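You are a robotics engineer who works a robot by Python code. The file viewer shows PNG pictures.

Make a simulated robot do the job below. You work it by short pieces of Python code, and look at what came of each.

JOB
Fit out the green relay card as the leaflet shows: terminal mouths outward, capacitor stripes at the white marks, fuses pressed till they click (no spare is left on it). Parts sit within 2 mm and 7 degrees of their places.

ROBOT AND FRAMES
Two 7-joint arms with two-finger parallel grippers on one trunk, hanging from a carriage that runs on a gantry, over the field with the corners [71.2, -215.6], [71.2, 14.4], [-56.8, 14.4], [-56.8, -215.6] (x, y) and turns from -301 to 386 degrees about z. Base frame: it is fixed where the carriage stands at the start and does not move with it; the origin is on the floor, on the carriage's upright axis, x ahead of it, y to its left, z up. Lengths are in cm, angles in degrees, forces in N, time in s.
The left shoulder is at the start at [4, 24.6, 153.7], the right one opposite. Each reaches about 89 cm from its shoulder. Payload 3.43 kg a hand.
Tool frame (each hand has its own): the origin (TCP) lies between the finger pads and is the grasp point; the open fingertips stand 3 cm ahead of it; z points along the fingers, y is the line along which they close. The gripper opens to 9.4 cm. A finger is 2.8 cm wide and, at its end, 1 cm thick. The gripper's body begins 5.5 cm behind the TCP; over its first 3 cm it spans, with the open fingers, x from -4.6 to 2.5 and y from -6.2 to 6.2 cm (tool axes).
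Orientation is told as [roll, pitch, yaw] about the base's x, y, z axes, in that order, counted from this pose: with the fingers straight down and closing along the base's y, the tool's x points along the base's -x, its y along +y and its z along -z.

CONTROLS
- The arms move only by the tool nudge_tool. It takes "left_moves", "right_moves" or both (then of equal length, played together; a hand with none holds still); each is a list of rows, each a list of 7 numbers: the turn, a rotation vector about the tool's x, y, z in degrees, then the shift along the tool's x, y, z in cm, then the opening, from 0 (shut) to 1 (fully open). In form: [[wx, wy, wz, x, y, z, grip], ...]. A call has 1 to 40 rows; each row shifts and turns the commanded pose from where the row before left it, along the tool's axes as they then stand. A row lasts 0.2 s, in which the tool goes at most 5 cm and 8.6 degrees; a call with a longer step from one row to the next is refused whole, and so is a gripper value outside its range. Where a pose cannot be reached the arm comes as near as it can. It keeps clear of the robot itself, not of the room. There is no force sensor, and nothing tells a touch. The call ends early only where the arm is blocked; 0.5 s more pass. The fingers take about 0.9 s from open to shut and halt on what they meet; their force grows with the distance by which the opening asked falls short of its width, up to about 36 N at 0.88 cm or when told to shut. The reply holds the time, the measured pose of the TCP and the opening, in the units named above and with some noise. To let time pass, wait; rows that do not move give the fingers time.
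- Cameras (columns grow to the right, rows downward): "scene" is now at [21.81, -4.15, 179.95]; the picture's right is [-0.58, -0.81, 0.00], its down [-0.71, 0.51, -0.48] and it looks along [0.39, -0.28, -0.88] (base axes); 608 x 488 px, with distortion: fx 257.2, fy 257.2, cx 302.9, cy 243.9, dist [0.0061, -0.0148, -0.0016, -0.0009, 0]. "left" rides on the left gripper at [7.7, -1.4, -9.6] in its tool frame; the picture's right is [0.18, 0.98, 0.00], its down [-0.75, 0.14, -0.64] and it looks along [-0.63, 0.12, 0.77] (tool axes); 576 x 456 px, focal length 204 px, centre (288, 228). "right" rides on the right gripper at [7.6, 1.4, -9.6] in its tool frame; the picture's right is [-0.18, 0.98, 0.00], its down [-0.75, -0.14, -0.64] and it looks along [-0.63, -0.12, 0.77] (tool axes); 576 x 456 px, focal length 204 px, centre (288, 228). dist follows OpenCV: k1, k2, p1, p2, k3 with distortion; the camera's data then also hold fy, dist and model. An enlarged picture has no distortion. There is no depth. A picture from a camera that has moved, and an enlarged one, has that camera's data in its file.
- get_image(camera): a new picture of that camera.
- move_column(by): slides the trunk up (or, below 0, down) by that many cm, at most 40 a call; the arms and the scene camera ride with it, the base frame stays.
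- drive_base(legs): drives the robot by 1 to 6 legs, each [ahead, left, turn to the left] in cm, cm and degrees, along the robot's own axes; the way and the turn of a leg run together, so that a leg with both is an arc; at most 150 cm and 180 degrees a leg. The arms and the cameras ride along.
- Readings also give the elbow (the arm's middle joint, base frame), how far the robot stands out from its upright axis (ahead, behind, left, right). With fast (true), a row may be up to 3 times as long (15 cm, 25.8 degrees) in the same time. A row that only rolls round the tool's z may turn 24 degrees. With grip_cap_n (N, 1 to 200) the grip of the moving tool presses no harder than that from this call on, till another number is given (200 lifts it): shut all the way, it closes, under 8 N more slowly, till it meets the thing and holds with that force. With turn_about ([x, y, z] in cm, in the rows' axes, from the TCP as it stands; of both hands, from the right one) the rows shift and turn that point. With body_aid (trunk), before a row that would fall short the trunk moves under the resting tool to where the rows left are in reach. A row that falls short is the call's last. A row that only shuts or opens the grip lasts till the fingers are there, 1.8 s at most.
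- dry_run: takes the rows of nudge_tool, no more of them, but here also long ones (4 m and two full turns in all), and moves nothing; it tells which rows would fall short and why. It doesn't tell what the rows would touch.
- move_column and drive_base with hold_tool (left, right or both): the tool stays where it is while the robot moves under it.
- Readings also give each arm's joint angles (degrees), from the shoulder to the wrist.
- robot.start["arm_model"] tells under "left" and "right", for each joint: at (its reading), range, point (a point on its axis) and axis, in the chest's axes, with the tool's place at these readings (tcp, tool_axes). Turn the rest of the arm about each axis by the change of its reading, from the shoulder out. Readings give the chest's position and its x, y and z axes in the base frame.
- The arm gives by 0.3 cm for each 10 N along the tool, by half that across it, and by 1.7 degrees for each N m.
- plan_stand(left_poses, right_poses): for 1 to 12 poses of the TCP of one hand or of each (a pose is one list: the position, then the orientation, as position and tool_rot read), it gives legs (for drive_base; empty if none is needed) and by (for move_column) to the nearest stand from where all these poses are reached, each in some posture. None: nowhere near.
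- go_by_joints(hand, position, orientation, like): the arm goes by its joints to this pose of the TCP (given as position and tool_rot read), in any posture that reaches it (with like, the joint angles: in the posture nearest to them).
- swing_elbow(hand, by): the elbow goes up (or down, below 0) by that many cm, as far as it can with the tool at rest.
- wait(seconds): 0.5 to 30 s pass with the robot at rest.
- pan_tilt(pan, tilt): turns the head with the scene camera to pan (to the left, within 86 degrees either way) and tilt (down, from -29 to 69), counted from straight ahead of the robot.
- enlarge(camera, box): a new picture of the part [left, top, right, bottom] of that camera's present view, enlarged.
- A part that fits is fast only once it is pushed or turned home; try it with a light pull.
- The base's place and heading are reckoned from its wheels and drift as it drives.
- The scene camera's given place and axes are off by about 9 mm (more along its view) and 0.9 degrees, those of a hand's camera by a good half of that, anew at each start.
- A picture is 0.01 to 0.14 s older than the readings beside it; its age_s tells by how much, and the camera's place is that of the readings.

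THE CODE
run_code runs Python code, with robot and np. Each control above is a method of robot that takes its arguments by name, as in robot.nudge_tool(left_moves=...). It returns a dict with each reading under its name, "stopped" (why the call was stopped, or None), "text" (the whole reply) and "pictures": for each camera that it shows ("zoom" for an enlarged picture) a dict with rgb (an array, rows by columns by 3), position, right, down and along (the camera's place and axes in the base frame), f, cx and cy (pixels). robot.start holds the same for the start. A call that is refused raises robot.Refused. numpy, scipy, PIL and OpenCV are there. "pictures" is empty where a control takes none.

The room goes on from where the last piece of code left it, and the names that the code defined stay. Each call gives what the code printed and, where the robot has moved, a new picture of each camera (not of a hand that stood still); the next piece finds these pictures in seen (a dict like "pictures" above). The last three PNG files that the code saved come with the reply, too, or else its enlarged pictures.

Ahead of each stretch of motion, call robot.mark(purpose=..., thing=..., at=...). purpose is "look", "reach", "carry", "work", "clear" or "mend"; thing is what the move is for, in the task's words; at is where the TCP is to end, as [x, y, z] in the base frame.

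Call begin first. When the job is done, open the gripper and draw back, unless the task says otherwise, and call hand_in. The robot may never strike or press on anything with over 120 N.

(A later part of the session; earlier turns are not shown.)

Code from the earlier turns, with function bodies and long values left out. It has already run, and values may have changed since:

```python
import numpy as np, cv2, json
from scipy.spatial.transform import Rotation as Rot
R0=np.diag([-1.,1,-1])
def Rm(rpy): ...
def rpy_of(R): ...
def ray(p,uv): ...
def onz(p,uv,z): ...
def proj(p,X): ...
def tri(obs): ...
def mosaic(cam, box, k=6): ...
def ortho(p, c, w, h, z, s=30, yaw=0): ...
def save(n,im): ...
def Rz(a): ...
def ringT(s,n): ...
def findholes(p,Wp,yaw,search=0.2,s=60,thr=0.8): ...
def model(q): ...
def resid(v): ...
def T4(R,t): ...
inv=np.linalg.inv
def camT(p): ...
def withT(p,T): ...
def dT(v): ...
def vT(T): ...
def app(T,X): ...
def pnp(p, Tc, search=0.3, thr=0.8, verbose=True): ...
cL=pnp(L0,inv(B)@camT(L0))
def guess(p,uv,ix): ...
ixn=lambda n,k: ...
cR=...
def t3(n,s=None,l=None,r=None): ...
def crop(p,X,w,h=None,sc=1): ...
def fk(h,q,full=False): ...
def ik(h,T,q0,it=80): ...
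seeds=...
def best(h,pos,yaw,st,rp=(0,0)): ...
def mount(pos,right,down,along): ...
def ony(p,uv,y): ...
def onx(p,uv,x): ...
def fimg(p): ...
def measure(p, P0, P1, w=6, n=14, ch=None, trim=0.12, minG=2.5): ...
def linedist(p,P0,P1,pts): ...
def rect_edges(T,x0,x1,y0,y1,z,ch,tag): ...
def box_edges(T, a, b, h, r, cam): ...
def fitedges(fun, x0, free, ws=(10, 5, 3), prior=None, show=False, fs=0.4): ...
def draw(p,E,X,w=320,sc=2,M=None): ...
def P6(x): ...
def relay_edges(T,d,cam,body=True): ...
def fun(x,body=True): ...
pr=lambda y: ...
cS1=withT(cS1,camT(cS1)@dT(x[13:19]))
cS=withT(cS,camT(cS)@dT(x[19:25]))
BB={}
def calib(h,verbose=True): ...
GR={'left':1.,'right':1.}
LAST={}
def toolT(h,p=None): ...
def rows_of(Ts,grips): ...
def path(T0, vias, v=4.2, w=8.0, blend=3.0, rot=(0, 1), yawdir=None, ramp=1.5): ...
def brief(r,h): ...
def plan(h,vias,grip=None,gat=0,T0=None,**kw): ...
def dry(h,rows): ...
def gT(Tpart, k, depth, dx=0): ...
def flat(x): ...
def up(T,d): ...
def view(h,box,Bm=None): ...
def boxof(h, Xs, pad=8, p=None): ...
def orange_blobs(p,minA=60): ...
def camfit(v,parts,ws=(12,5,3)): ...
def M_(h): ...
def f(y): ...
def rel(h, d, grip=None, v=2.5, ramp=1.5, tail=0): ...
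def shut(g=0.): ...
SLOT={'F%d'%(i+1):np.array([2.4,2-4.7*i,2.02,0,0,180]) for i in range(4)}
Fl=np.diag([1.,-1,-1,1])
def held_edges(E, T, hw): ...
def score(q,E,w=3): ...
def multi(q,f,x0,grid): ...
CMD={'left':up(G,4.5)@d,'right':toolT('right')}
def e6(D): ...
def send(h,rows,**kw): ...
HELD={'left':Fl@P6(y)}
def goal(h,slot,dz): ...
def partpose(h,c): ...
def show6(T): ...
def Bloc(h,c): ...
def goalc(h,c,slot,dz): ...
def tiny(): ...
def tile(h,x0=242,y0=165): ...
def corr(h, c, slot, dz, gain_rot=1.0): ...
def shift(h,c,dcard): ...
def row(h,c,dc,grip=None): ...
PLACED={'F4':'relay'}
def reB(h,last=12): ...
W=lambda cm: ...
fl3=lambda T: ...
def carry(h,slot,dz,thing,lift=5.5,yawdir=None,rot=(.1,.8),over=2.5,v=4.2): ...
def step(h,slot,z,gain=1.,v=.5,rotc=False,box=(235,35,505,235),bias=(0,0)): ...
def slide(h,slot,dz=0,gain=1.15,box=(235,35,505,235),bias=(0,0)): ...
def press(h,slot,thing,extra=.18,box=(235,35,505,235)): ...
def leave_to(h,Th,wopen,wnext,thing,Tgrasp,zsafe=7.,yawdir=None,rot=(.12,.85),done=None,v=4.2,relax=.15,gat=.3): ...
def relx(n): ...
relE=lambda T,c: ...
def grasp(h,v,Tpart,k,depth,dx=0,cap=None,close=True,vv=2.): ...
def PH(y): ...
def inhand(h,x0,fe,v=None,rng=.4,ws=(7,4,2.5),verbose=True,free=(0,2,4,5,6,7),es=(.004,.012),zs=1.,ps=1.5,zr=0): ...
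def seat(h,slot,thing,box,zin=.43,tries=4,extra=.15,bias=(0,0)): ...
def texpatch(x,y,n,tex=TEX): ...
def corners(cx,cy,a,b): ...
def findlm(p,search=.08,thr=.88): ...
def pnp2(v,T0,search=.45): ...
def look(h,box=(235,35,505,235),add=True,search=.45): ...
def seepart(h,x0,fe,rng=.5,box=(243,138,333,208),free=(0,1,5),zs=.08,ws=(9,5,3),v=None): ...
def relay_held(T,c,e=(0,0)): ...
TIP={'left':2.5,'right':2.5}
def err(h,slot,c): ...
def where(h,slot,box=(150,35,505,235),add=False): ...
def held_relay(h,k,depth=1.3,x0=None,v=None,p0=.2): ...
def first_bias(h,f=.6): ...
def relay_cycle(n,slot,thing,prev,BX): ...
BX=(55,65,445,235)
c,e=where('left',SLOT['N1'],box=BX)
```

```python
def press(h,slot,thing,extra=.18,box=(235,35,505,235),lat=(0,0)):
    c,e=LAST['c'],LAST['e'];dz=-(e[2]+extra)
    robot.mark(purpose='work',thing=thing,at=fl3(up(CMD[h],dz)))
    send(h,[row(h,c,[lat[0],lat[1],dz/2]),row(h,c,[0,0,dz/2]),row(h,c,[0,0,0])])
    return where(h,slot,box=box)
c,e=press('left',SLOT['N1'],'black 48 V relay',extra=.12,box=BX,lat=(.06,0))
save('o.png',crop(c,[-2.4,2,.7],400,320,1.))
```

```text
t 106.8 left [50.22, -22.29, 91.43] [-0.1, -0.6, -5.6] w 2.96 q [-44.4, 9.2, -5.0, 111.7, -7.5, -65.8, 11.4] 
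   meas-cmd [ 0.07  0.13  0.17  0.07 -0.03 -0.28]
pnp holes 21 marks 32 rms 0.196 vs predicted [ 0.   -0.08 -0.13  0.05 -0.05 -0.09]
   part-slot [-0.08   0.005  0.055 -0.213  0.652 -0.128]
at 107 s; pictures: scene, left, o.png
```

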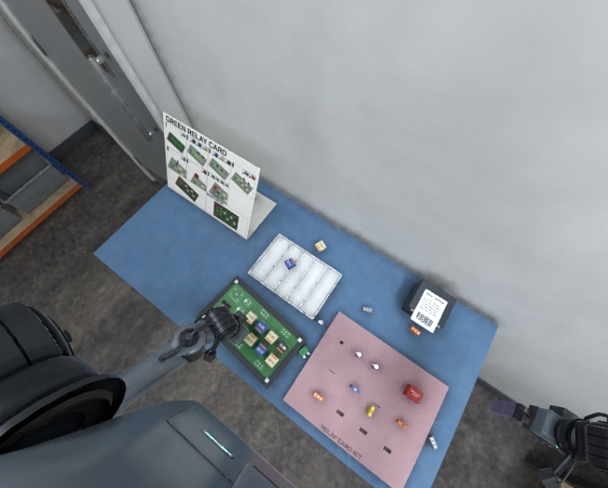

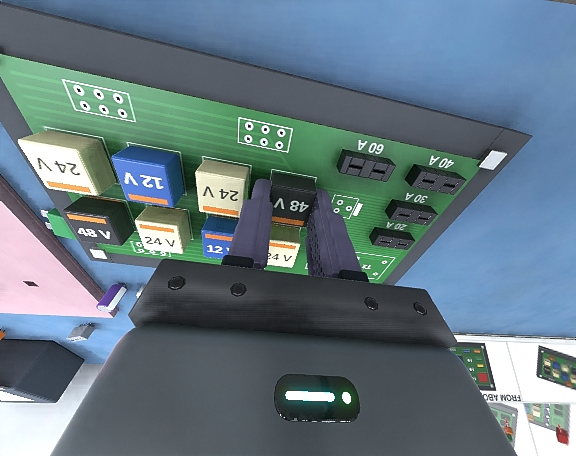

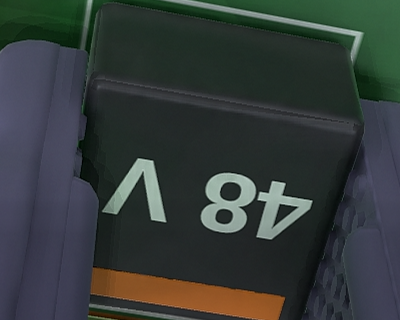

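```python
PLACED['N1']='relay'
Pk=[((48.8,-53.7,91),0),((82.4,-69.1,90.3),0),((79.3,-52.8,90.3),30),((57.8,-87.2,90.3),-30),((57.8,-87.2,90.3),60),((57.8,-87.2,96),60),((67,-42.5,91),0),((65.8,-76.5,91.5),0),((56.9,-77.7,91),0),((54.3,-68,92),-90),((58.5,-25.5,91),-6),((46.1,-24.3,91),-6),((45.2,-33.6,91),-6),((58,-13.4,92),-6),((47.9,-12.4,92),-6),((47.9,-12.4,98),-6)]
for st in [(36,-72,153.7),(36,-77,153.7),(36,-82,153.7),(33,-77,153.7),(39,-77,153.7)]:
    o=[best('left',p,y,np.array(st)) for p,y in Pk]
    ex=[]
    for pos,Rr in(((55.9,-41,89.2),Rz(75)@Rot.from_euler('y',-35,degrees=True).as_matrix().T@R0),((48.5,-12.5,91),Rz(-6)@Rot.from_euler('y',-55,degrees=True).as_matrix()@R0)):
        oo=[ik('left',T4(Rr,np.array(pos)-st),s_,60) for s_ in seeds['left']];ex.append(max([round(m) if e_<.1 else -round(e_) for q_,e_,m in oo]))
    print(st,[round(a[0]) for a in o],ex)
print(Rz(75)@Rot.from_euler('y',-35,degrees=True).as_matrix().T@R0,Rz(-6)@Rot.from_euler('y',-55,degrees=True).as_matrix()@R0)
```

```text
(36, -72, 153.7) [34, 21, 31, 14, 9, 13, 27, 24, 29, 39, 43, 40, 36, 43, 27, 19] [20, 30]
(36, -77, 153.7) [33, 26, 33, 22, 17, 21, 26, 29, 35, 40, 43, 24, 40, 40, 33, 25] [22, 33]
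(36, -82, 153.7) [34, 30, 36, 29, 23, 28, 28, 33, 38, 38, 42, 27, 37, 39, 37, 28] [21, 19]
(33, -77, 153.7) [35, 24, 33, 21, 15, 19, 27, 27, 33, 39, 39, 36, 41, 39, 36, 25] [19, 36]
(39, -77, 153.7) [32, 28, 33, 24, 18, 23, 30, 31, 37, 39, 48, 23, 39, 45, 30, 25] [23, 31]
[[-0.212 -0.966 -0.148]
 [-0.791  0.259 -0.554]
 [ 0.574  0.    -0.819]] [[-0.57   0.105  0.815]
 [ 0.06   0.995 -0.086]
 [-0.819  0.    -0.574]]
at 107 s; pictures: none, as the robot has not moved
```

```python
def circ_edges(T,cx,cy,r,z,ch,tag,n=10):
    a=-np.arange(n+1)*2*np.pi/n;rr=r/np.cos(np.pi/n)*(1-(np.pi/n)**2/6*.6)
    c=app(T,np.c_[cx+rr*np.cos(a),cy+rr*np.sin(a),np.full(n+1,z)])
    return {(tag,i):(c[i],c[i+1],ch) for i in range(n)}
def term_edges(T,d,cam,body=True,n=8):
    # origin: top centre; +x: the mouths' side
    a,b,h,r,sr,sx,sz=d;E={}
    for i in(-1,0,1):E.update(circ_edges(T,sx,i*1.0,sr,sz,(.2,.6,1),'c%d'%i,n))
    if body:E.update(box_edges(T,a,b,h,r,cam))
    return E
TD=np.array([.6,1.5,1.75,.1,.3,0,0])
o=np.array([380,400])
def sc3(p,uvs,z): 
    X=onz(p,uvs,z);d=X[-1]-X[0];return X.mean(0),np.degrees(np.arctan2(d[1],d[0])),np.linalg.norm(d)
print(sc3(cS1,np.array([(236,621),(270,648)])+o,1.23),sc3(cS1,np.array([(531,105),(567,111)])+o,.72),sc3(cS1,np.array([(825,223),(856,249)])+o,.72),sc3(cS1,np.array([(945,897),(967,946)])+o,.72),sep='\n')
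print(tri([(cS1,np.array([956,921])+o),(cR,(299,821))]),tri([(cS1,np.array([253,634])+o),(cR,(1052,505))]))
ims=[crop(cR,[-.67,-29.43,.5],300,300,2.5),crop(cR,[11.5,-61.8,0],300,300,2.5),crop(cL,[34.3,-41.4,0],300,300,2.5),crop(cL,[29.6,-25.5,0],300,300,2.5),crop(cS,[34.3,-41.4,0],300,300,5)]
save('o.png',np.hstack(ims))
```

```text
(array([ -0.748, -29.453,   1.23 ]), np.float64(-84.18667226106281), np.float64(2.023886691669759))
(array([ 29.767, -25.721,   0.72 ]), np.float64(-58.58729132415985), np.float64(2.0069296732234383))
(array([ 34.546, -41.63 ,   0.72 ]), np.float64(-91.64824878592941), np.float64(1.9808666290531263))
(array([ 11.759, -61.917,   0.72 ]), np.float64(-119.56600428882064), np.float64(2.0016493494415846))
(array([ 11.762, -62.103,   0.431]), [0.05, 0.05]) (array([ -0.724, -29.419,   1.293]), [0.01, 0.01])
at 107 s; pictures: o.png
```

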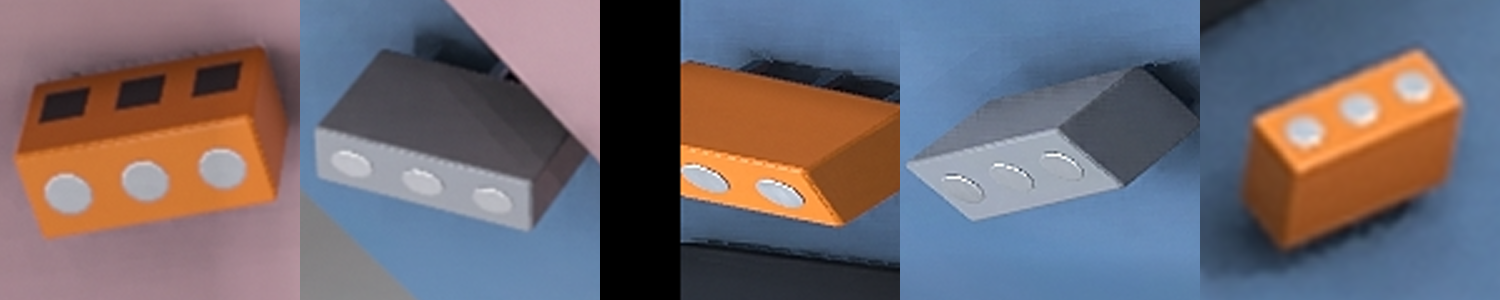

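```python
Bl=BB['left',1]
for n,a,b in(('label NL',(779,225),(807,161)),('label NR',(855,183),(943,249)),('label FR',(762,97),(1031,63)),('box FR top',(760,70),(1084,46)),('box NR top',(848,152),(1030,150))):
    X,e_=tri([(cS,a),(cS1,np.array(b)+o)]);print(n,X,e_,app(Bl,X))
print('box foot',onz(cS,[(724,277),(641,203)],-1.77),app(Bl,onz(cS,[(724,277),(641,203)],-1.77)))
TP=dict(OM=np.array([-.72,-29.43,1.29,0,0,185.8]),OF=np.array([34.5,-41.6,.53,0,0,-1.6]),G1=np.array([29.75,-25.7,.53,0,0,31.4]),G2=np.array([11.76,-62.05,.53,0,0,-29.6]))
fimg(cR);fimg(cS);fimg(cS1)
def f(y): return [(p,term_edges(P6(y[7:13]),y[:7],p['position'],n=6)) for p in (cR,cS,cS1)]
y,inf=fitedges(f,np.r_[.6,1.5,1.8,.1,.28,0,0.02,TP['OM']],[0,1,2,4,5,7,8,9,12],ws=(5,3));print(y,inf['med'],inf['inl'])
TD=y[:7].copy();TP['OM']=y[7:]
ims=[draw(p,E,y[7:10],w=260,sc=2.2 if p is cR else 4) for p,E in f(y)]
for n,ps in(('OF',(cS,cS1,cL)),('G1',(cS,cS1,cL)),('G2',(cS1,cR))):
    f2=lambda y:[(p,term_edges(P6(y),TD,p['position'],n=6)) for p in ps]
    y2,inf=fitedges(f2,TP[n],[0,1,2,5],ws=(8,5,3));print(n,y2,inf['med'],inf['inl'],app(Bl,y2[:3]));TP[n][[0,1,5]]=y2[[0,1,5]]
    ims.append(draw(*f2(y2)[0],y2[:3],w=260,sc=4))
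save('o.png',np.hstack(ims))
```

```text
label NL [ 35.016 -37.027   5.677] [0.07, 0.07] [ 83.601 -64.759  93.207]
label NR [ 35.996 -44.665   5.322] [0.01, 0.01] [ 83.834 -72.456  92.851]
label FR [ 47.115 -43.346   5.669] [0.09, 0.09] [ 95.029 -72.222  93.198]
box FR top [ 49.898 -45.052   5.496] [0.02, 0.02] [ 97.633 -74.191  93.026]
box NR top [ 43.931 -48.242   0.901] [1.71, 1.71] [ 91.384 -76.786  88.43 ]
box foot [[ 38.263 -34.995  -1.77 ]
 [ 48.403 -33.405  -1.77 ]] [[ 87.029 -63.051  85.759]
 [ 97.276 -62.453  85.759]]
[  0.645   1.542   1.813   0.1     0.281   0.011   0.02   -0.686 -29.406   1.235   0.      0.    185.772] 0.12956099925168885 0.9683257918552036
OF [ 34.603 -41.693   0.491   0.      0.     -1.173] 0.2599594252026644 0.9657142857142857 [ 82.736 -69.363  88.021]
G1 [ 29.867 -25.774   0.495   0.      0.     29.94 ] 0.2327915048266369 0.8986486486486487 [ 79.568 -53.059  88.024]
G2 [ 11.784 -62.052   0.429   0.      0.    -30.288] 0.38844022279362256 0.7611111111111111 [ 58.048 -87.411  87.959]
at 107 s; pictures: o.png
```

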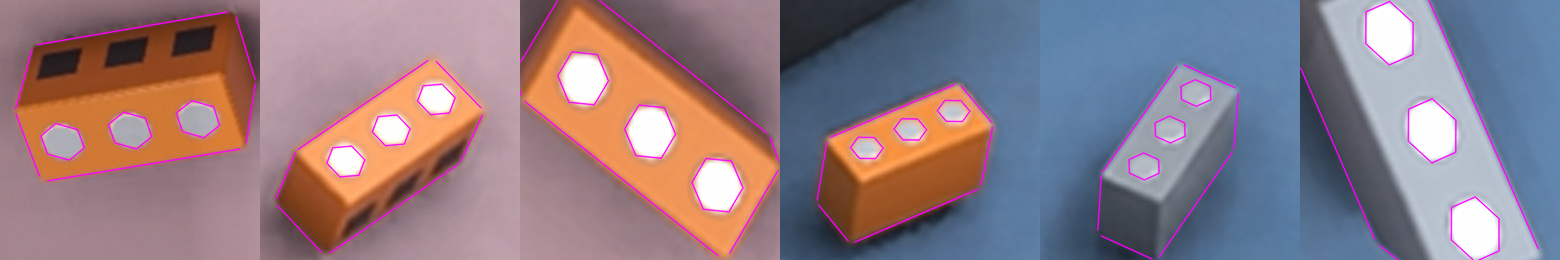

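```python
h='left'
robot.mark(purpose='clear',thing='black 48 V relay',at=[50.2,-22.3,97.5])
send(h,[[0,0,0,0,0,-.15,GR[h]]]+shut(W(3.6)))
T0=CMD[h];Tn=T4(Rm([0,0,-2]),[T0[0,3]-.5,T0[1,3],97.5])
send(h,plan(h,[T0[:3,3]+[0,0,4],Tn],T0=T0,grip=W(4.5),gat=.6,rot=(.5,1),v=3,blend=1))
G=BB[h,1]@gT(flat(TP['OM']),0,1.15)
robot.mark(purpose='reach',thing='orange terminal',at=fl3(G))
Tb=toolT(h);r=robot.drive_base(legs=[[0,-32,0]]);print(r['text'])
r=robot.pan_tilt(pan=55,tilt=69)
Ta=toolT(h);CMD[h]=Ta@inv(Tb)@CMD[h];print(e6(inv(Tb)@Ta))
STAND=2;BB[h,2]=BB[h,1].copy()
c=look(h,box=(395,95,575,235),search=.8)
tiny()
```

```text
t 107.9 left [50.31, -22.26, 91.42] [0.1, -0.9, -5.4] w 3.58 q [-44.3, 9.6, -5.5, 111.6, -6.8, -65.6, 11.4] 
   meas-cmd [-0.01  0.03  0.06 -0.01 -0.01 -0.15]
t 109.3 left [49.74, -22.25, 97.79] [0.1, 0.0, -1.9] w 4.51 q [-49.9, 6.2, -1.8, 124.2, -9.3, -73.8, 12.8] 
   meas-cmd [-0.11 -0.08  0.05  0.1  -0.11 -0.33]
time: 111.3
left_position: [49.44, -53.96, 97.67]
left_tool_rot: [0.1, -0.1, -1.5]
left_width: 4.51
left_joint angles: [-49.8, 6.2, -1.7, 124.1, -9.2, -73.8, 12.7]
left_elbow: [15.81, -50.17, 129.72]
right_position: [72.83, -122.55, 111.62]
right_tool_rot: [-0.1, 0.0, 0.5]
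right_width: 9.39
right_joint angles: [20.0, 70.8, -33.7, 104.3, -82.3, -20.5, 111.7]
right_elbow: [46.96, -134.12, 142.55]
trunk travel left (down, up): [-69.1, 9.0]
robot x, y, heading: [36.17, -78.1, 0.4]
stands out: [42.9, 26.8, 33.6, 63.8]
chest position: [36.08, -78.2, 153.87]
chest axes: [[1.0, 0.0086, 0.0], [-0.0086, 1.0, -0.0009], [0.0, 0.0009, 1.0]]
head pan, tilt: [35.0, 68.7]
[  0.018  -0.027  -0.507  -0.92  -31.512   0.028]
pnp holes 10 marks 15 rms 0.050 vs predicted [ 0.01 -0.04 -0.08  0.03 -0.01  0.09]
at 113 s; pictures: scene, right, left, o.png
```

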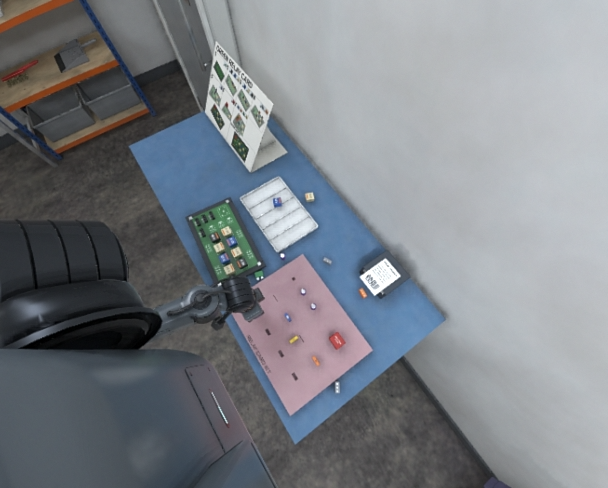

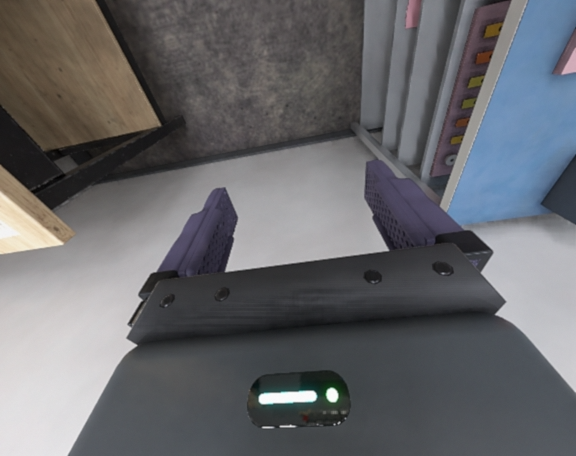

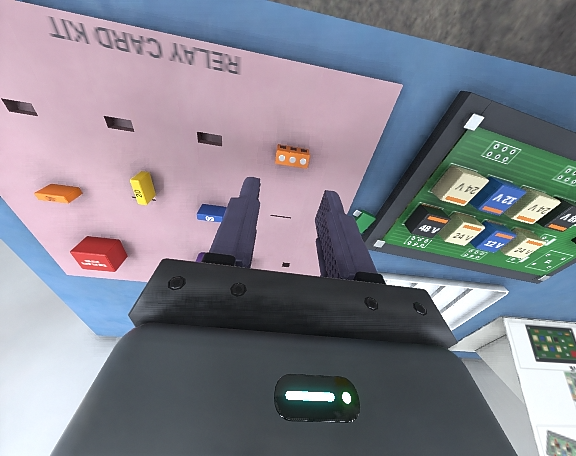

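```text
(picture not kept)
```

```python
reB('left')
c=look(h,box=(25,105,565,285),add=False);cM=c;fimg(c)
def f(y): return [(c,term_edges(P6(y[7:13]),y[:7],c['position'],n=10))]
y,inf=fitedges(f,np.r_[TD,TP['OM']],[0,1,2,4,5,7,8,9,12],ws=(9,5,3));print(y,inf['med'],inf['inl'])
yOM=y.copy()
S2=mosaic('scene',[180,185,395,400])
ims=[draw(*f(y)[0],y[7:10],w=400,sc=1.6),crop(c,[6.1,-43,1],400,400,1.6),crop(c,[8,-36.5,.8],400,400,1.6),crop(c,[9.7,-52.5,.8],400,400,1.2)]
save('o.png',np.hstack(ims))
```

```text
B [ -5.604  52.313 -24.55   87.602]
pnp holes 25 marks 28 rms 0.044 vs predicted [-0.   -0.06 -0.05  0.01 -0.    0.  ]
[  0.655   1.55    1.753   0.1     0.287  -0.012   0.02   -0.708 -29.39    1.243   0.      0.    185.704] 0.1425427363819989 1.0
at 113 s; pictures: o.png
```

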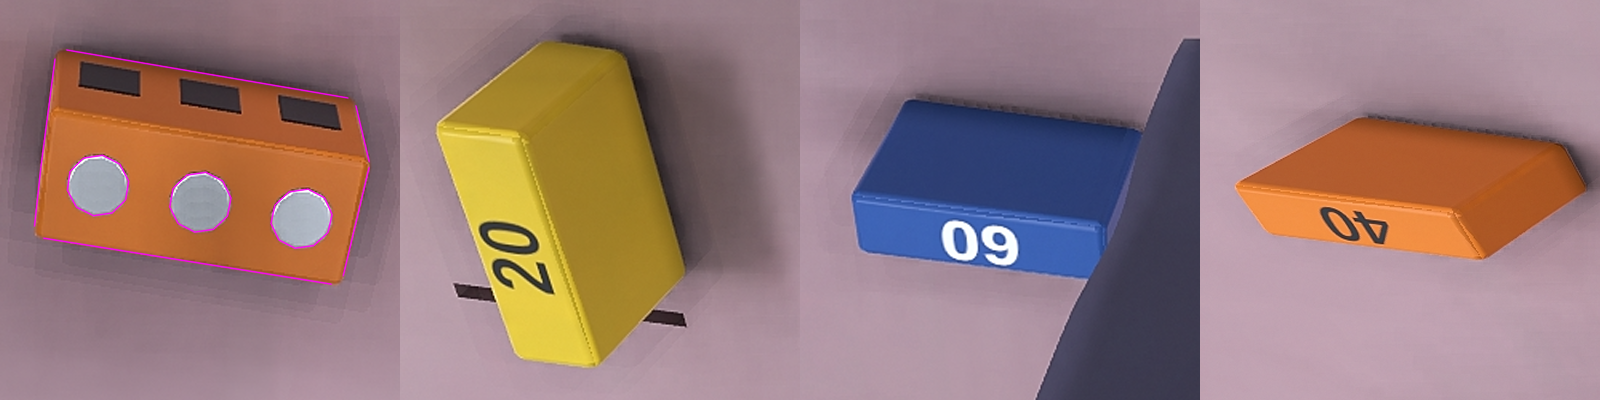

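```python
TD=np.array([.65,1.55,1.76,.1,.287,0,.02])
def term_held(T,c,e=(0,0)):
    d=TD+np.array([e[1],e[1],e[1],0,e[0],0,0])
    E=held_edges(term_edges(T,d,c,n=10),T,1.55)
    for k,(a,b,ch) in E.items():
        if k[0]!='b' and min(a[1],b[1])<-1.17:E[k]=(a,b,'hide')
    return E
def held_term(h,k,depth=1.15,x0=None,v=None,p0=.2,dx=0):
    a=np.array([-dx,0,depth-3,0,0,-k],float) if x0 is None else np.array(x0);rng=.4 if x0 is None else .1;a[4]=p0
    y,q,E=inhand(h,a,term_held,rng=rng,v=v,ps=.15,free=(0,1,2,4,5,6,7),es=(.02,.012),zr=.15 if x0 is None else 0);HELD[h]=Fl@PH(y)
    LAST['y']=y;return q,E
r=grasp(h,c,flat(yOM[7:]),0,1.15,vv=2.5)
q,E=held_term(h,0)
save('o.png',draw(q,E,[0,0,2.5],w=400,sc=1.1))
```

```text
t 115.6 left [48.76, -53.68, 90.77] [0.1, 0.0, 0.0] w 2.98 q [-45.6, 8.3, -4.9, 110.7, -4.9, -64.5, 13.3] 
   meas-cmd [-0.14 -0.2   0.11 -0.05 -0.02 -0.3 ]
inhand [-0.036 -0.003 -1.811  0.05  -1.384  0.157  0.009 -0.004] med 0.23 inl 0.91 n 126
at 116 s; pictures: scene, left, o.png
```

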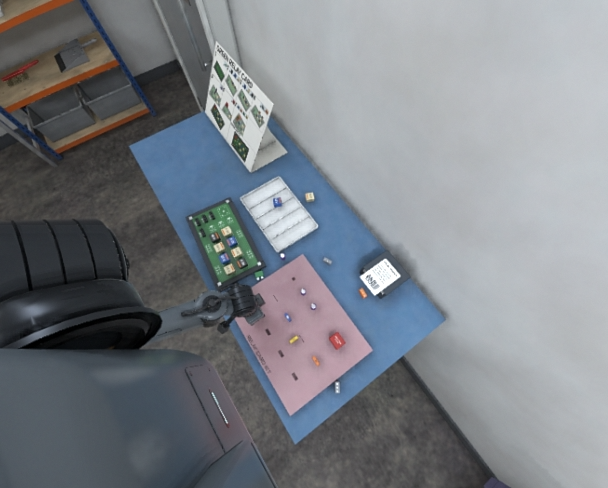

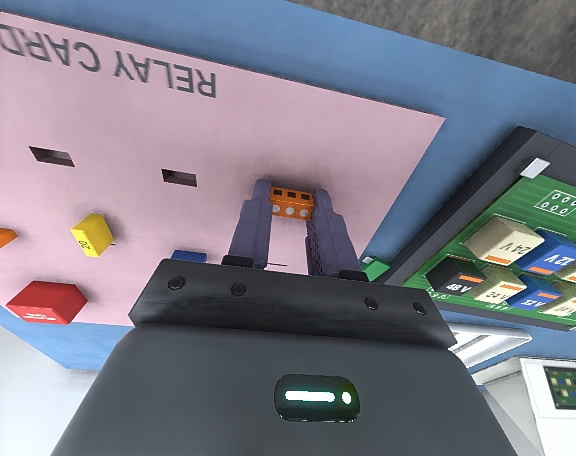

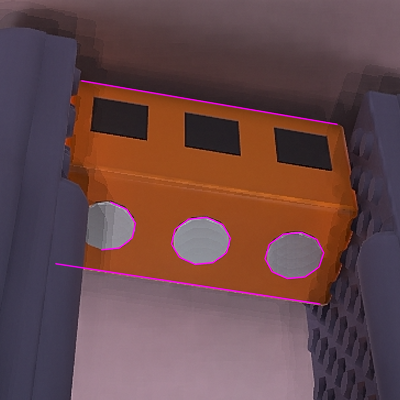

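```python
cg=look(h,box=(235,105,565,285),add=True);fimg(cg)
def mouth_edges(T,a,z0,z1,hw):
    E={}
    for i in(-1,0,1):
        cc=app(T,[(a,i-hw,z0),(a,i-hw,z1),(a,i+hw,z1),(a,i+hw,z0)])
        for j in range(4):E['m%d'%i,j]=(cc[j],cc[(j+1)%4],(-1,-.5,-.3))
    return E
def term_all(T,d,cam):
    E=term_edges(T,d[:7],cam,n=10)
    if app(inv(T),cam)[0]>1:E.update(mouth_edges(T,d[7],d[8],d[9],d[10]))
    return E
def hidefing(E,Tt,hw,ylim=-1.17):
    o={};Ti=inv(Tt)
    for k,(a,b,ch) in E.items():
        a_,b_=app(Ti,[a,b])
        if k[0]=='b' and min(abs(a_[1]),abs(b_[1]))>hw-.45 and a_[1]*b_[1]>0: ch='hide'
        if k[0][0]=='c' and min(a_[1],b_[1])<-1.: ch='hide'
        o[k]=(a,b,ch)
    return o
Tt=camT(cg)@inv(M_(h));Pg=Tt@HELD[h];print(show6(Pg))
def f(y): return [(cM,term_all(P6(y[11:17]),y[:11],cM['position'])),(cg,hidefing(term_all(P6(np.r_[y[17:19],y[13:16],y[19]]),y[:11],cg['position']),Tt,1.55))]
y0=np.r_[TD,.66,-1.5,-.7,.32,yOM[7:],Pg[:2,3],show6(Pg)[5]]
y,inf=fitedges(f,y0,[0,1,2,4,6,7,8,9,10,11,12,13,16,17,18,19],ws=(12,6,3),prior=lambda y:np.repeat([(y[7]-y[0])/.01*.1,(y[6]-.02)/.01*.1],8));print(y,inf['med'],inf['inl'])
TD2=y[:11].copy();Pg=P6(np.r_[y[17:19],y[13:16],y[19]]);print(show6(Fl@inv(Tt)@Pg))
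save('o.png',np.hstack([draw(p,E,y[11:14]-[0,0,.8],w=400,sc=s_) for (p,E),s_ in zip(f(y),(1.7,1.1))]))
```

```text
pnp holes 11 marks 11 rms 0.085 vs predicted [ 0.08 -0.13 -0.01 -0.04 -0.05 -0.15]
[  -0.695  -29.416    1.345    0.058   -1.338 -174.281]
[   0.644    1.545    1.809    0.1      0.289    0.       0.032    0.651   -1.414   -0.692    0.3     -0.725  -29.397    1.311    0.       0.     185.703
   -0.682  -29.406 -174.27 ] 0.12535214018809493 0.9874213836477987
[-0.05  -0.012 -1.844 -0.012 -0.047  0.167]
at 116 s; pictures: o.png
```

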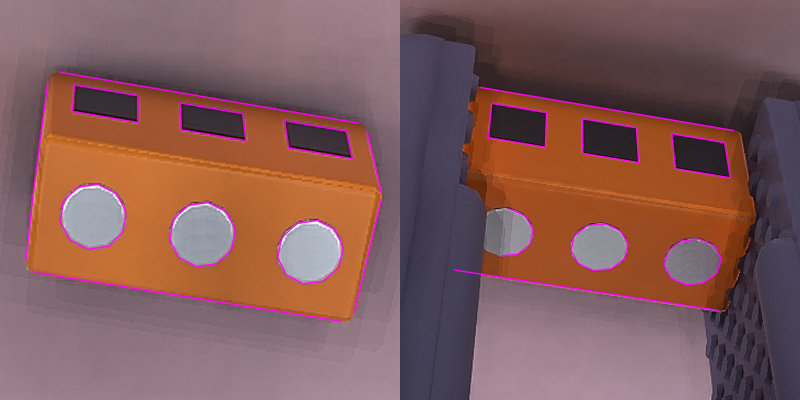

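```python
TD=TD2[:7].copy()
def term_held(T,c,e=(0,0)):
    d=TD2+np.array([e[1],e[1],e[1],0,e[0],0,0,0,0,0,0]);return hidefing(term_all(T,d,c),np.eye(4),1.55)
def held_term(h,k,depth=1.15,x0=None,v=None,p0=0.,dx=0,free=(0,1,2,5,6,7)):
    a=np.array([-dx,0,depth-3,0,0,-k],float) if x0 is None else np.array(x0);rng=.4 if x0 is None else .1;a[4]=p0
    y,q,E=inhand(h,a,term_held,rng=rng,v=v,ps=.15,free=free,es=(.02,.012),zr=.15 if x0 is None else 0);HELD[h]=Fl@PH(y)
    LAST['y']=y;return q,E
SLOT.update(TNR=np.array([-6.2,-9.8,1.8,0,0,180]),TNL=np.array([-6.2,-.4,1.8,0,0,180]),TFL=np.array([6.2,-.4,1.8,0,0,0]),TFR=np.array([6.2,-9.8,1.8,0,0,0]))
TIP[h]=2.3;reB(h)
q,E=held_term(h,0,x0=[-.05,0,-1.84,0,0,0])
r=carry(h,SLOT['TNR'],1.5,'orange terminal',lift=4.5,over=2.5)
q,E=held_term(h,0,x0=LAST['y'],free=(0,1,2,4,5,6,7));q,E=held_term(h,0,x0=LAST['y'])
BX=(225,150,585,220)
BX=(215,145,565,280)
c,e=where(h,SLOT['TNR'],box=BX,add=True)
save('o.png',draw(q,E,[0,0,3],w=500,sc=1.1))
```

```text
B [ -5.567  52.357 -24.511  87.561]
inhand [-0.044 -0.011 -1.836  0.05   0.     0.125  0.003  0.001] med 0.08 inl 0.99 n 241
t 117.8 left [45.19, -34.01, 93.0] [0.2, 0.1, -5.7] w 2.98 q [-36.2, -2.8, 46.3, 103.5, -58.7, -62.5, 8.5] 
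   meas-cmd [-0.21  0.06 -0.16 -0.14 -0.22 -0.25]
inhand [-0.042 -0.009 -1.827  0.05  -0.007  0.09   0.003  0.003] med 0.09 inl 0.93 n 241
inhand [-0.042 -0.009 -1.827  0.05   0.     0.09   0.003  0.003] med 0.09 inl 0.93 n 241
pnp holes 18 marks 34 rms 0.171 vs predicted [-0.04 -0.15 -0.1   0.04 -0.06 -0.16]
   part-slot [-0.012 -0.246  1.851  0.048 -0.013  0.105]
at 118 s; pictures: scene, left, o.png
```

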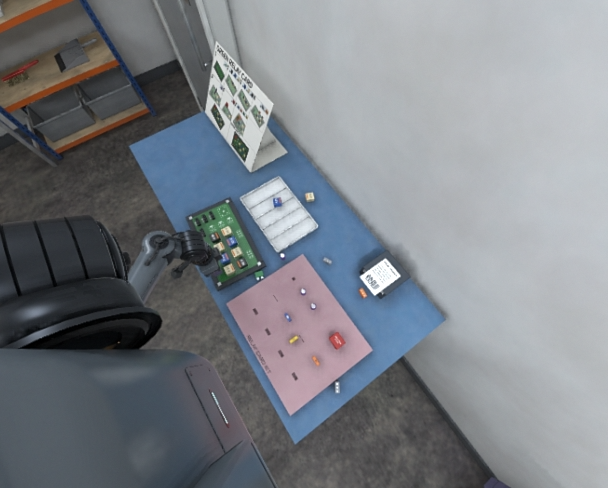

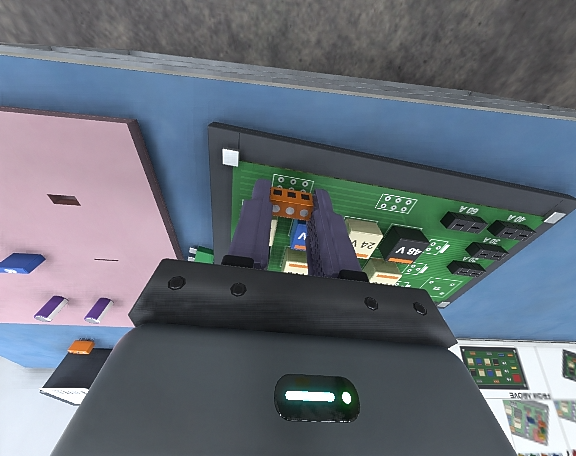

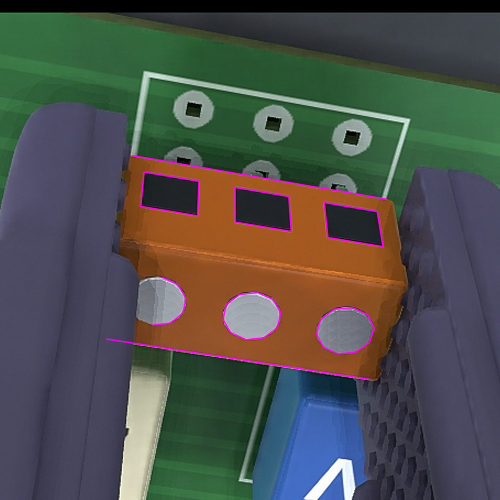

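```python
def seat(h,slot,thing,box,L=.5,zcmd=.36,tries=4,extra=.12,bias=(0,0),dopress=True):
    e=LAST['e'];pre=e[2]-zcmd;moved=1
    for i in range(tries):
        if e[2]<L-.075: break
        if abs(e[:2]).max()>.3: print('too far off');return False
        small=abs(e[:2]+bias).max()<.03
        dz=pre-.13 if i==0 else(0.03 if moved<.3 and not small else -.03)
        if small or e[2]>L+.07: dz=min(dz,0)-.06
        e0=e;c,e=slide(h,slot,dz=dz,gain=1.1,box=box,bias=bias);moved=np.linalg.norm((e-e0)[:2])/max(np.linalg.norm(e0[:2]),.01)
    if e[2]>=L-.075: print('NOT IN');return False
    if not dopress:return True
    c,e=press(h,slot,thing,extra=extra,box=box);return e[2]<.08
c,e=step(h,SLOT['TNR'],.68,gain=.85,box=BX)
c,e=step(h,SLOT['TNR'],.36,gain=.9,v=.2,box=BX)
ok=seat(h,SLOT['TNR'],'orange terminal',BX);print(ok)
save('o.png',crop(LAST['c'],[-6.2,-9.8,.7],500,360,1.2))
```

```text
t 118.9 left [45.26, -33.66, 91.91] [0.2, 0.2, -5.6] w 2.98 q [-36.3, -1.7, 44.5, 101.2, -54.9, -61.3, 6.3] 
   meas-cmd [-0.18  0.09 -0.17 -0.05 -0.07 -0.42]
pnp holes 12 marks 28 rms 0.148 vs predicted [-0.07 -0.11 -0.12 -0.09 -0.08  0.01]
   part-slot [ 0.037  0.022  0.708  0.036 -0.017  0.158]
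t 119.8 left [45.28, -33.67, 91.53] [0.2, 0.1, -5.7] w 2.98 q [-36.6, -1.5, 43.8, 100.7, -53.5, -60.7, 5.5] 
   meas-cmd [-0.27 -0.03 -0.17 -0.09 -0.17 -0.39]
pnp holes 10 marks 28 rms 0.153 vs predicted [-0.01 -0.18 -0.11  0.02 -0.09 -0.01]
   part-slot [ 0.003 -0.014  0.323  0.065 -0.084  0.101]
t 120.5 left [45.16, -33.52, 91.16] [0.1, 0.1, -5.6] w 2.98 q [-36.5, -1.3, 43.6, 100.0, -53.1, -60.3, 5.1] 
   meas-cmd [-0.08 -0.1  -0.21 -0.12 -0.11 -0.47]
pnp holes 10 marks 26 rms 0.162 vs predicted [ 0.01 -0.17 -0.04  0.01 -0.09 -0.08]
   part-slot [-0.018  0.015  0.025 -0.077 -0.118  0.096]
True
at 121 s; pictures: scene, left, o.png
```

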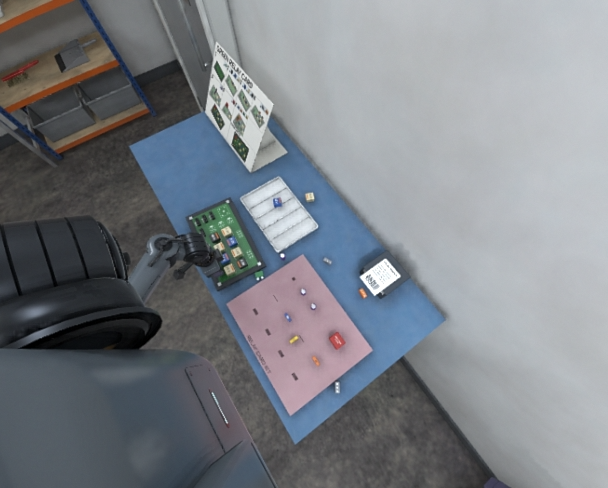

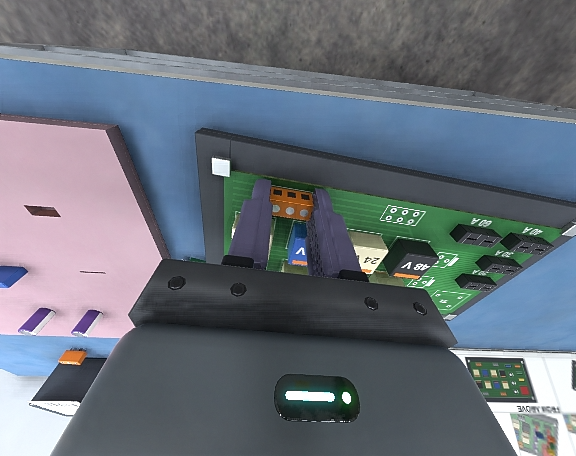

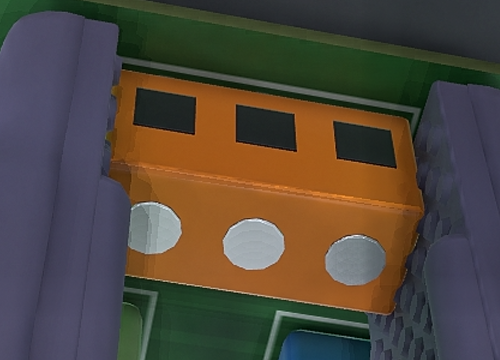

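```python
PLACED['TNR']='term';CMD[h]=CMD[h]@T4(np.eye(3),[-.08,-.1,-.28])
for n in('OF','G1','G2'):TP[n][2]=.53
termE=lambda T,c:term_all(T,TD2,c)
G=BB[h,2]@gT(flat(TP['G2']),180,.85);print(fl3(G),rpy_of(G[:3,:3]))
r=leave_to(h,up(G,3.5),3.8,4.4,'grey terminal',G,zsafe=5.5,done='orange terminal',relax=.12)
y,v,E=seepart(h,TP['G2'],termE,rng=.7)
save('o.png',draw(v,E,y[:3],w=500,sc=1.1))
```

```text
[58.1, -87.4, 90.2] [  0.      0.    -35.856]
t 121.4 left [45.16, -33.53, 91.15] [0.1, 0.1, -5.6] w 3.77 q [-36.5, -1.3, 43.6, 100.0, -53.1, -60.3, 5.2] 
   meas-cmd [-0.09 -0.09 -0.22 -0.03 -0.02 -0.06]
t 125.3 left [57.99, -87.43, 93.51] [0.0, 0.1, -35.9] w 4.37 q [-0.4, -0.3, -62.5, 83.2, 4.1, -83.4, 22.1] 
   meas-cmd [-0.04  0.15  0.02  0.01 -0.05  0.13]
seen [ 11.569 -62.116   0.53    0.      0.    -30.458] off [-0.21 -0.06  0.    0.    0.   -0.17] med 0.33 inl 0.97 n 172
at 125 s; pictures: scene, left, o.png
```

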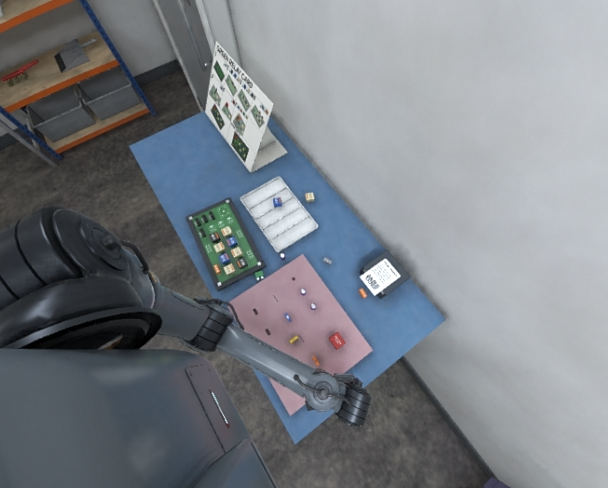

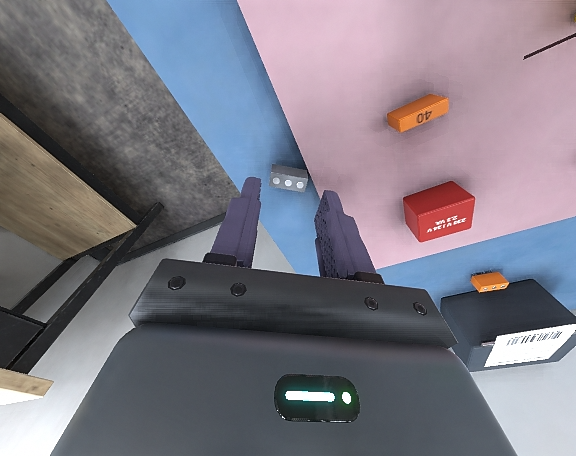

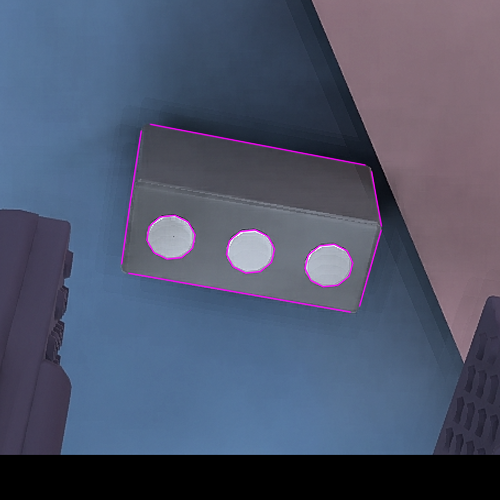

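```python
y,v,E=seepart(h,y,termE,rng=.0,free=(0,1,2,5),zs=.3,v=v,ws=(4,3))
vT_=view(h,[375,85,555,290]);vT_=withT(vT_,P6(TP['G2'])@inv(P6(y))@camT(vT_))
r=grasp(h,v,flat(y),180,.8)
q,E=held_term(h,180,depth=.85,free=(0,1,2,4,5,6,7));im1=draw(q,E,[0,0,3],w=400,sc=1.1)
print(show6(camT(view(h,[240,160,330,230]))@inv(M_(h))))
save('o.png',im1)
```

```text
seen [ 11.551 -62.112   0.57    0.      0.    -30.458] off [-0.02  0.    0.04  0.    0.   -0.  ] med 0.25 inl 0.94 n 172
t 127.3 left [57.82, -87.43, 90.28] [0.3, 0.1, -36.2] w 2.96 q [0.1, -1.5, -62.7, 76.4, 4.0, -78.0, 22.1] 
   meas-cmd [-0.38  0.21  0.09 -0.06 -0.13  0.01]
inhand [  -0.111   -0.007   -2.253    0.05    -0.04  -179.842    0.003    0.   ] med 0.18 inl 0.98 n 121
[ 11.569 -62.232   2.77  179.658  -0.055 149.476]
at 127 s; pictures: scene, left, o.png
```

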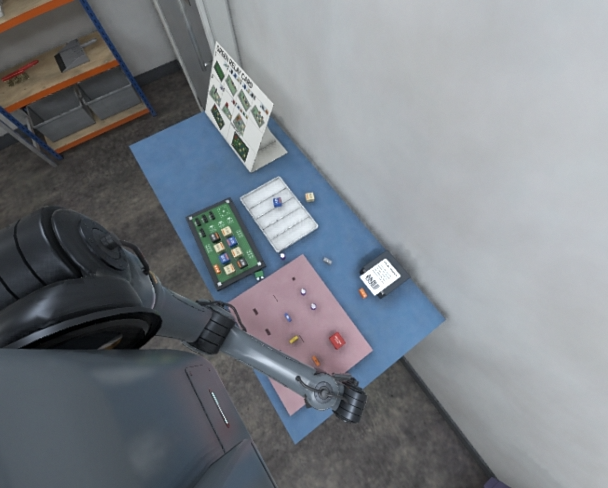

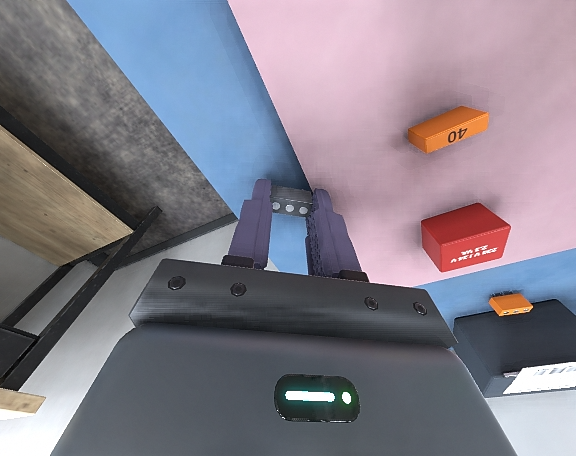

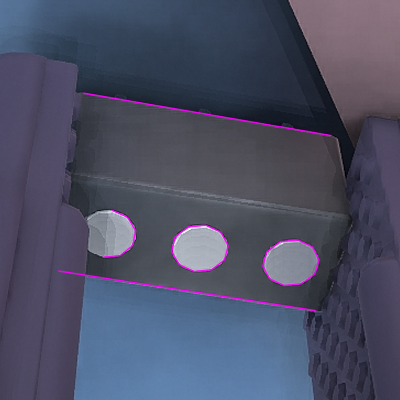

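```python
def place(h,slot,thing,heldfn,BX,L=.5,zh=1.4,lift=6.5,over=2.5,yawdir=None,rot=(.1,.8),dopress=True,lim=.5):
    r=carry(h,SLOT[slot],zh,thing,lift=lift,over=over,yawdir=yawdir,rot=rot)
    if r is None or r['stopped']:return False
    q,E=heldfn();c,e=where(h,SLOT[slot],box=BX,add=True);im=draw(q,E,[0,0,3],w=400,sc=1.)
    save('o.png',im)
    if abs(e[:2]).max()>lim or abs(e[5])>1.2: return False
    c,e=step(h,SLOT[slot],L+.18,gain=.85,box=BX,rotc=abs(e[5])>.7)
    c,e=step(h,SLOT[slot],L-.14,gain=.9,v=.2,box=BX)
    ok=seat(h,SLOT[slot],thing,BX,L=L,zcmd=L-.14,dopress=dopress)
    save('o.png',np.hstack([im,crop(LAST['c'],np.r_[SLOT[slot][:2],.7],500,400,1.1)]))
    return ok
BX=(235,5,505,235)
print(place(h,'TFR','grey terminal',lambda:held_term(h,180,x0=LAST['y']),BX))
```

```text
t 131.9 left [57.48, -34.89, 92.95] [0.2, 0.1, -5.8] w 2.96 q [-19.5, -4.2, 43.0, 98.5, -49.1, -76.8, -0.1] 
   meas-cmd [-0.18  0.05  0.03 -0.03 -0.09  0.03]
inhand [  -0.118   -0.005   -2.252    0.05     0.    -179.917    0.003   -0.001] med 0.21 inl 0.98 n 121
pnp holes 14 marks 12 rms 0.065 vs predicted [ 0.03 -0.05 -0.06  0.02 -0.03 -0.04]
   part-slot [-0.023 -0.076  1.374  0.101  0.027 -0.089]
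t 132.8 left [57.47, -34.82, 92.48] [0.2, 0.2, -5.8] w 2.96 q [-20.1, -3.2, 41.7, 97.5, -47.7, -75.6, 0.0] 
   meas-cmd [-0.17  0.19  0.01  0.04 -0.31 -0.09]
pnp holes 9 marks 10 rms 0.066 vs predicted [ 0.02 -0.06 -0.07  0.17 -0.03 -0.02]
   part-slot [-0.097 -0.094  0.785  0.078  0.151 -0.077]
t 134.0 left [57.6, -34.67, 91.92] [0.1, 0.2, -5.8] w 2.96 q [-20.1, -2.4, 40.9, 96.3, -46.8, -74.8, -0.1] 
   meas-cmd [-0.05  0.18  0.04  0.06 -0.2   0.02]
pnp holes 9 marks 9 rms 0.071 vs predicted [ 0.02 -0.04 -0.03  0.1   0.01 -0.05]
   part-slot [-0.003  0.021  0.303 -0.007  0.148 -0.117]
t 134.7 left [57.57, -34.83, 91.71] [0.1, 0.3, -5.7] w 2.96 q [-20.2, -1.9, 40.3, 95.8, -46.2, -74.3, -0.1] 
   meas-cmd [-0.03  0.2   0.12 -0.02 -0.12 -0.14]
pnp holes 9 marks 9 rms 0.073 vs predicted [ 0.05 -0.   -0.11  0.02 -0.07 -0.1 ]
   part-slot [-0.004  0.021  0.022 -0.046  0.195 -0.111]
True
at 135 s; pictures: scene, left, o.png
```

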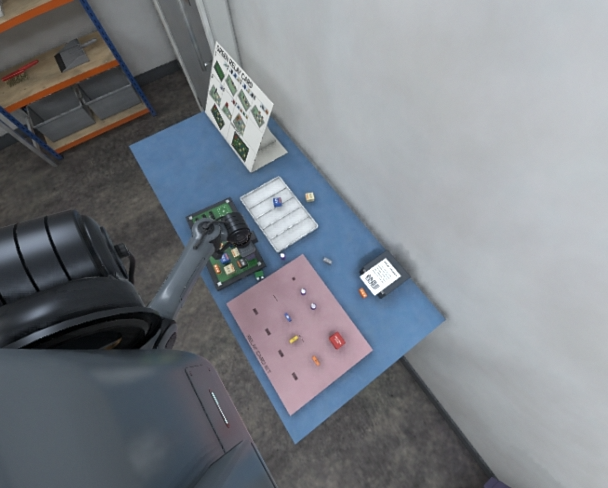

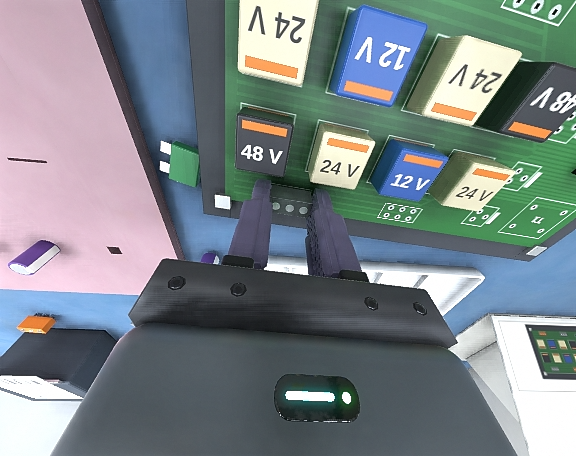

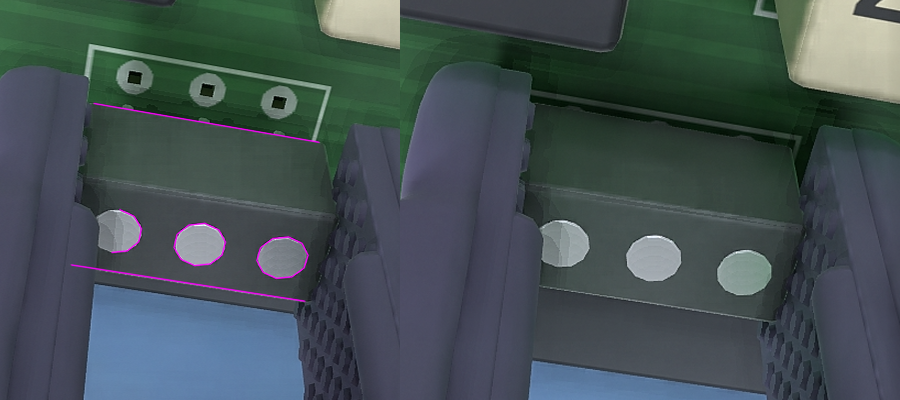

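```python
PLACED['TFR']='term'
def Ry(a): return Rot.from_euler('y',a,degrees=True).as_matrix()
def gT(Tpart,k,depth,dx=0,lean=0):
    return Tpart@T4(Rz(k)@np.diag([1.,-1,-1]),[0,0,-depth])@T4(Ry(-lean),[dx,0,0])@T4(np.eye(3),[0,0,-3])
def back(T,d): return T@T4(np.eye(3),[0,0,-d])
def leave_to(h,Th,wopen,wnext,thing,Tgrasp,zsafe=7.,yawdir=None,rot=(.12,.85),done=None,v=4.2,relax=.15,gat=.3,off=(0,0),go=True):
    z=BB[h,STAND][2,3]+zsafe+3
    if wopen is not None:
        robot.mark(purpose='clear',thing=done or 'placed part',at=[*fl3(CMD[h])[:2],round(z,1)])
        send(h,[[0,0,0,0,0,-relax,GR[h]]]+shut(W(wopen)))
    T0=CMD[h]
    robot.mark(purpose='reach',thing=thing,at=fl3(Tgrasp))
    rows=plan(h,[[*T0[:2,3],max(z,T0[2,3]+1)],[*(Th[:2,3]+off),max(z,Th[2,3]+2)],Th],T0=T0,grip=W(wnext),gat=gat,rot=rot,yawdir=yawdir,blend=2.5,v=v,ramp=2)
    t=robot.dry_run(**{h+'_moves':rows[:40]})['text']
    if 'every row' not in t: print(t);return None
    return send(h,rows)
def grasp(h,v,Tpart,k,depth,dx=0,cap=None,close=True,vv=2.,lean=0):
    Tt=camT(v)@inv(M_(h));d=inv(Tt)@gT(Tpart,k,depth+.08,dx,lean)
    e=vT(inv(CMD[h])@toolT(h));d=T4(np.eye(3),.3*e[3:])@d
    kw={} if cap is None else dict(grip_cap_n=cap)
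    return send(h,rel(h,d,v=vv)+([[0,0,0,0,0,0,GR[h]]]+shut() if close else []),**kw)
G=BB[h,2]@gT(flat(TP['OF']),180,1.0,.15,10);print(fl3(G),rpy_of(G[:3,:3]),G[:3,2])
r=leave_to(h,back(G,3.5),3.8,4.4,'orange terminal',G,zsafe=5.5,done='grey terminal',relax=.12,off=(-1.8,0))
y,v,E=seepart(h,TP['OF'],termE,rng=.6)
y,v,E=seepart(h,y,termE,rng=.0,free=(0,1,2,5),zs=.3,v=v,ws=(4,3))
save('o.png',draw(v,E,y[:3],w=500,sc=1.1))
```

```text
[82.1, -69.3, 90.0] [  0.   -10.    -6.74] [ 0.172 -0.02  -0.985]
t 135.6 left [57.56, -34.7, 91.65] [0.4, 0.0, -5.8] w 3.78 q [-20.8, -1.6, 39.6, 96.1, -45.4, -73.7, 0.0] 
   meas-cmd [-0.46 -0.03 -0.06  0.09 -0.07 -0.11]
t 138.8 left [81.36, -69.26, 93.41] [0.1, -9.9, -6.7] w 4.35 q [7.6, 3.8, -27.9, 76.8, -11.0, -72.2, 31.5] 
   meas-cmd [-0.15  0.06 -0.03  0.16 -0.07 -0.02]
seen [ 34.656 -41.792   0.53    0.      0.     -2.095] off [ 0.05 -0.1   0.    0.    0.   -0.92] med 0.20 inl 0.94 n 175
seen [ 34.643 -41.794   0.548   0.      0.     -2.07 ] off [-0.01 -0.    0.02  0.    0.    0.03] med 0.15 inl 0.98 n 175
at 139 s; pictures: scene, left, o.png
```

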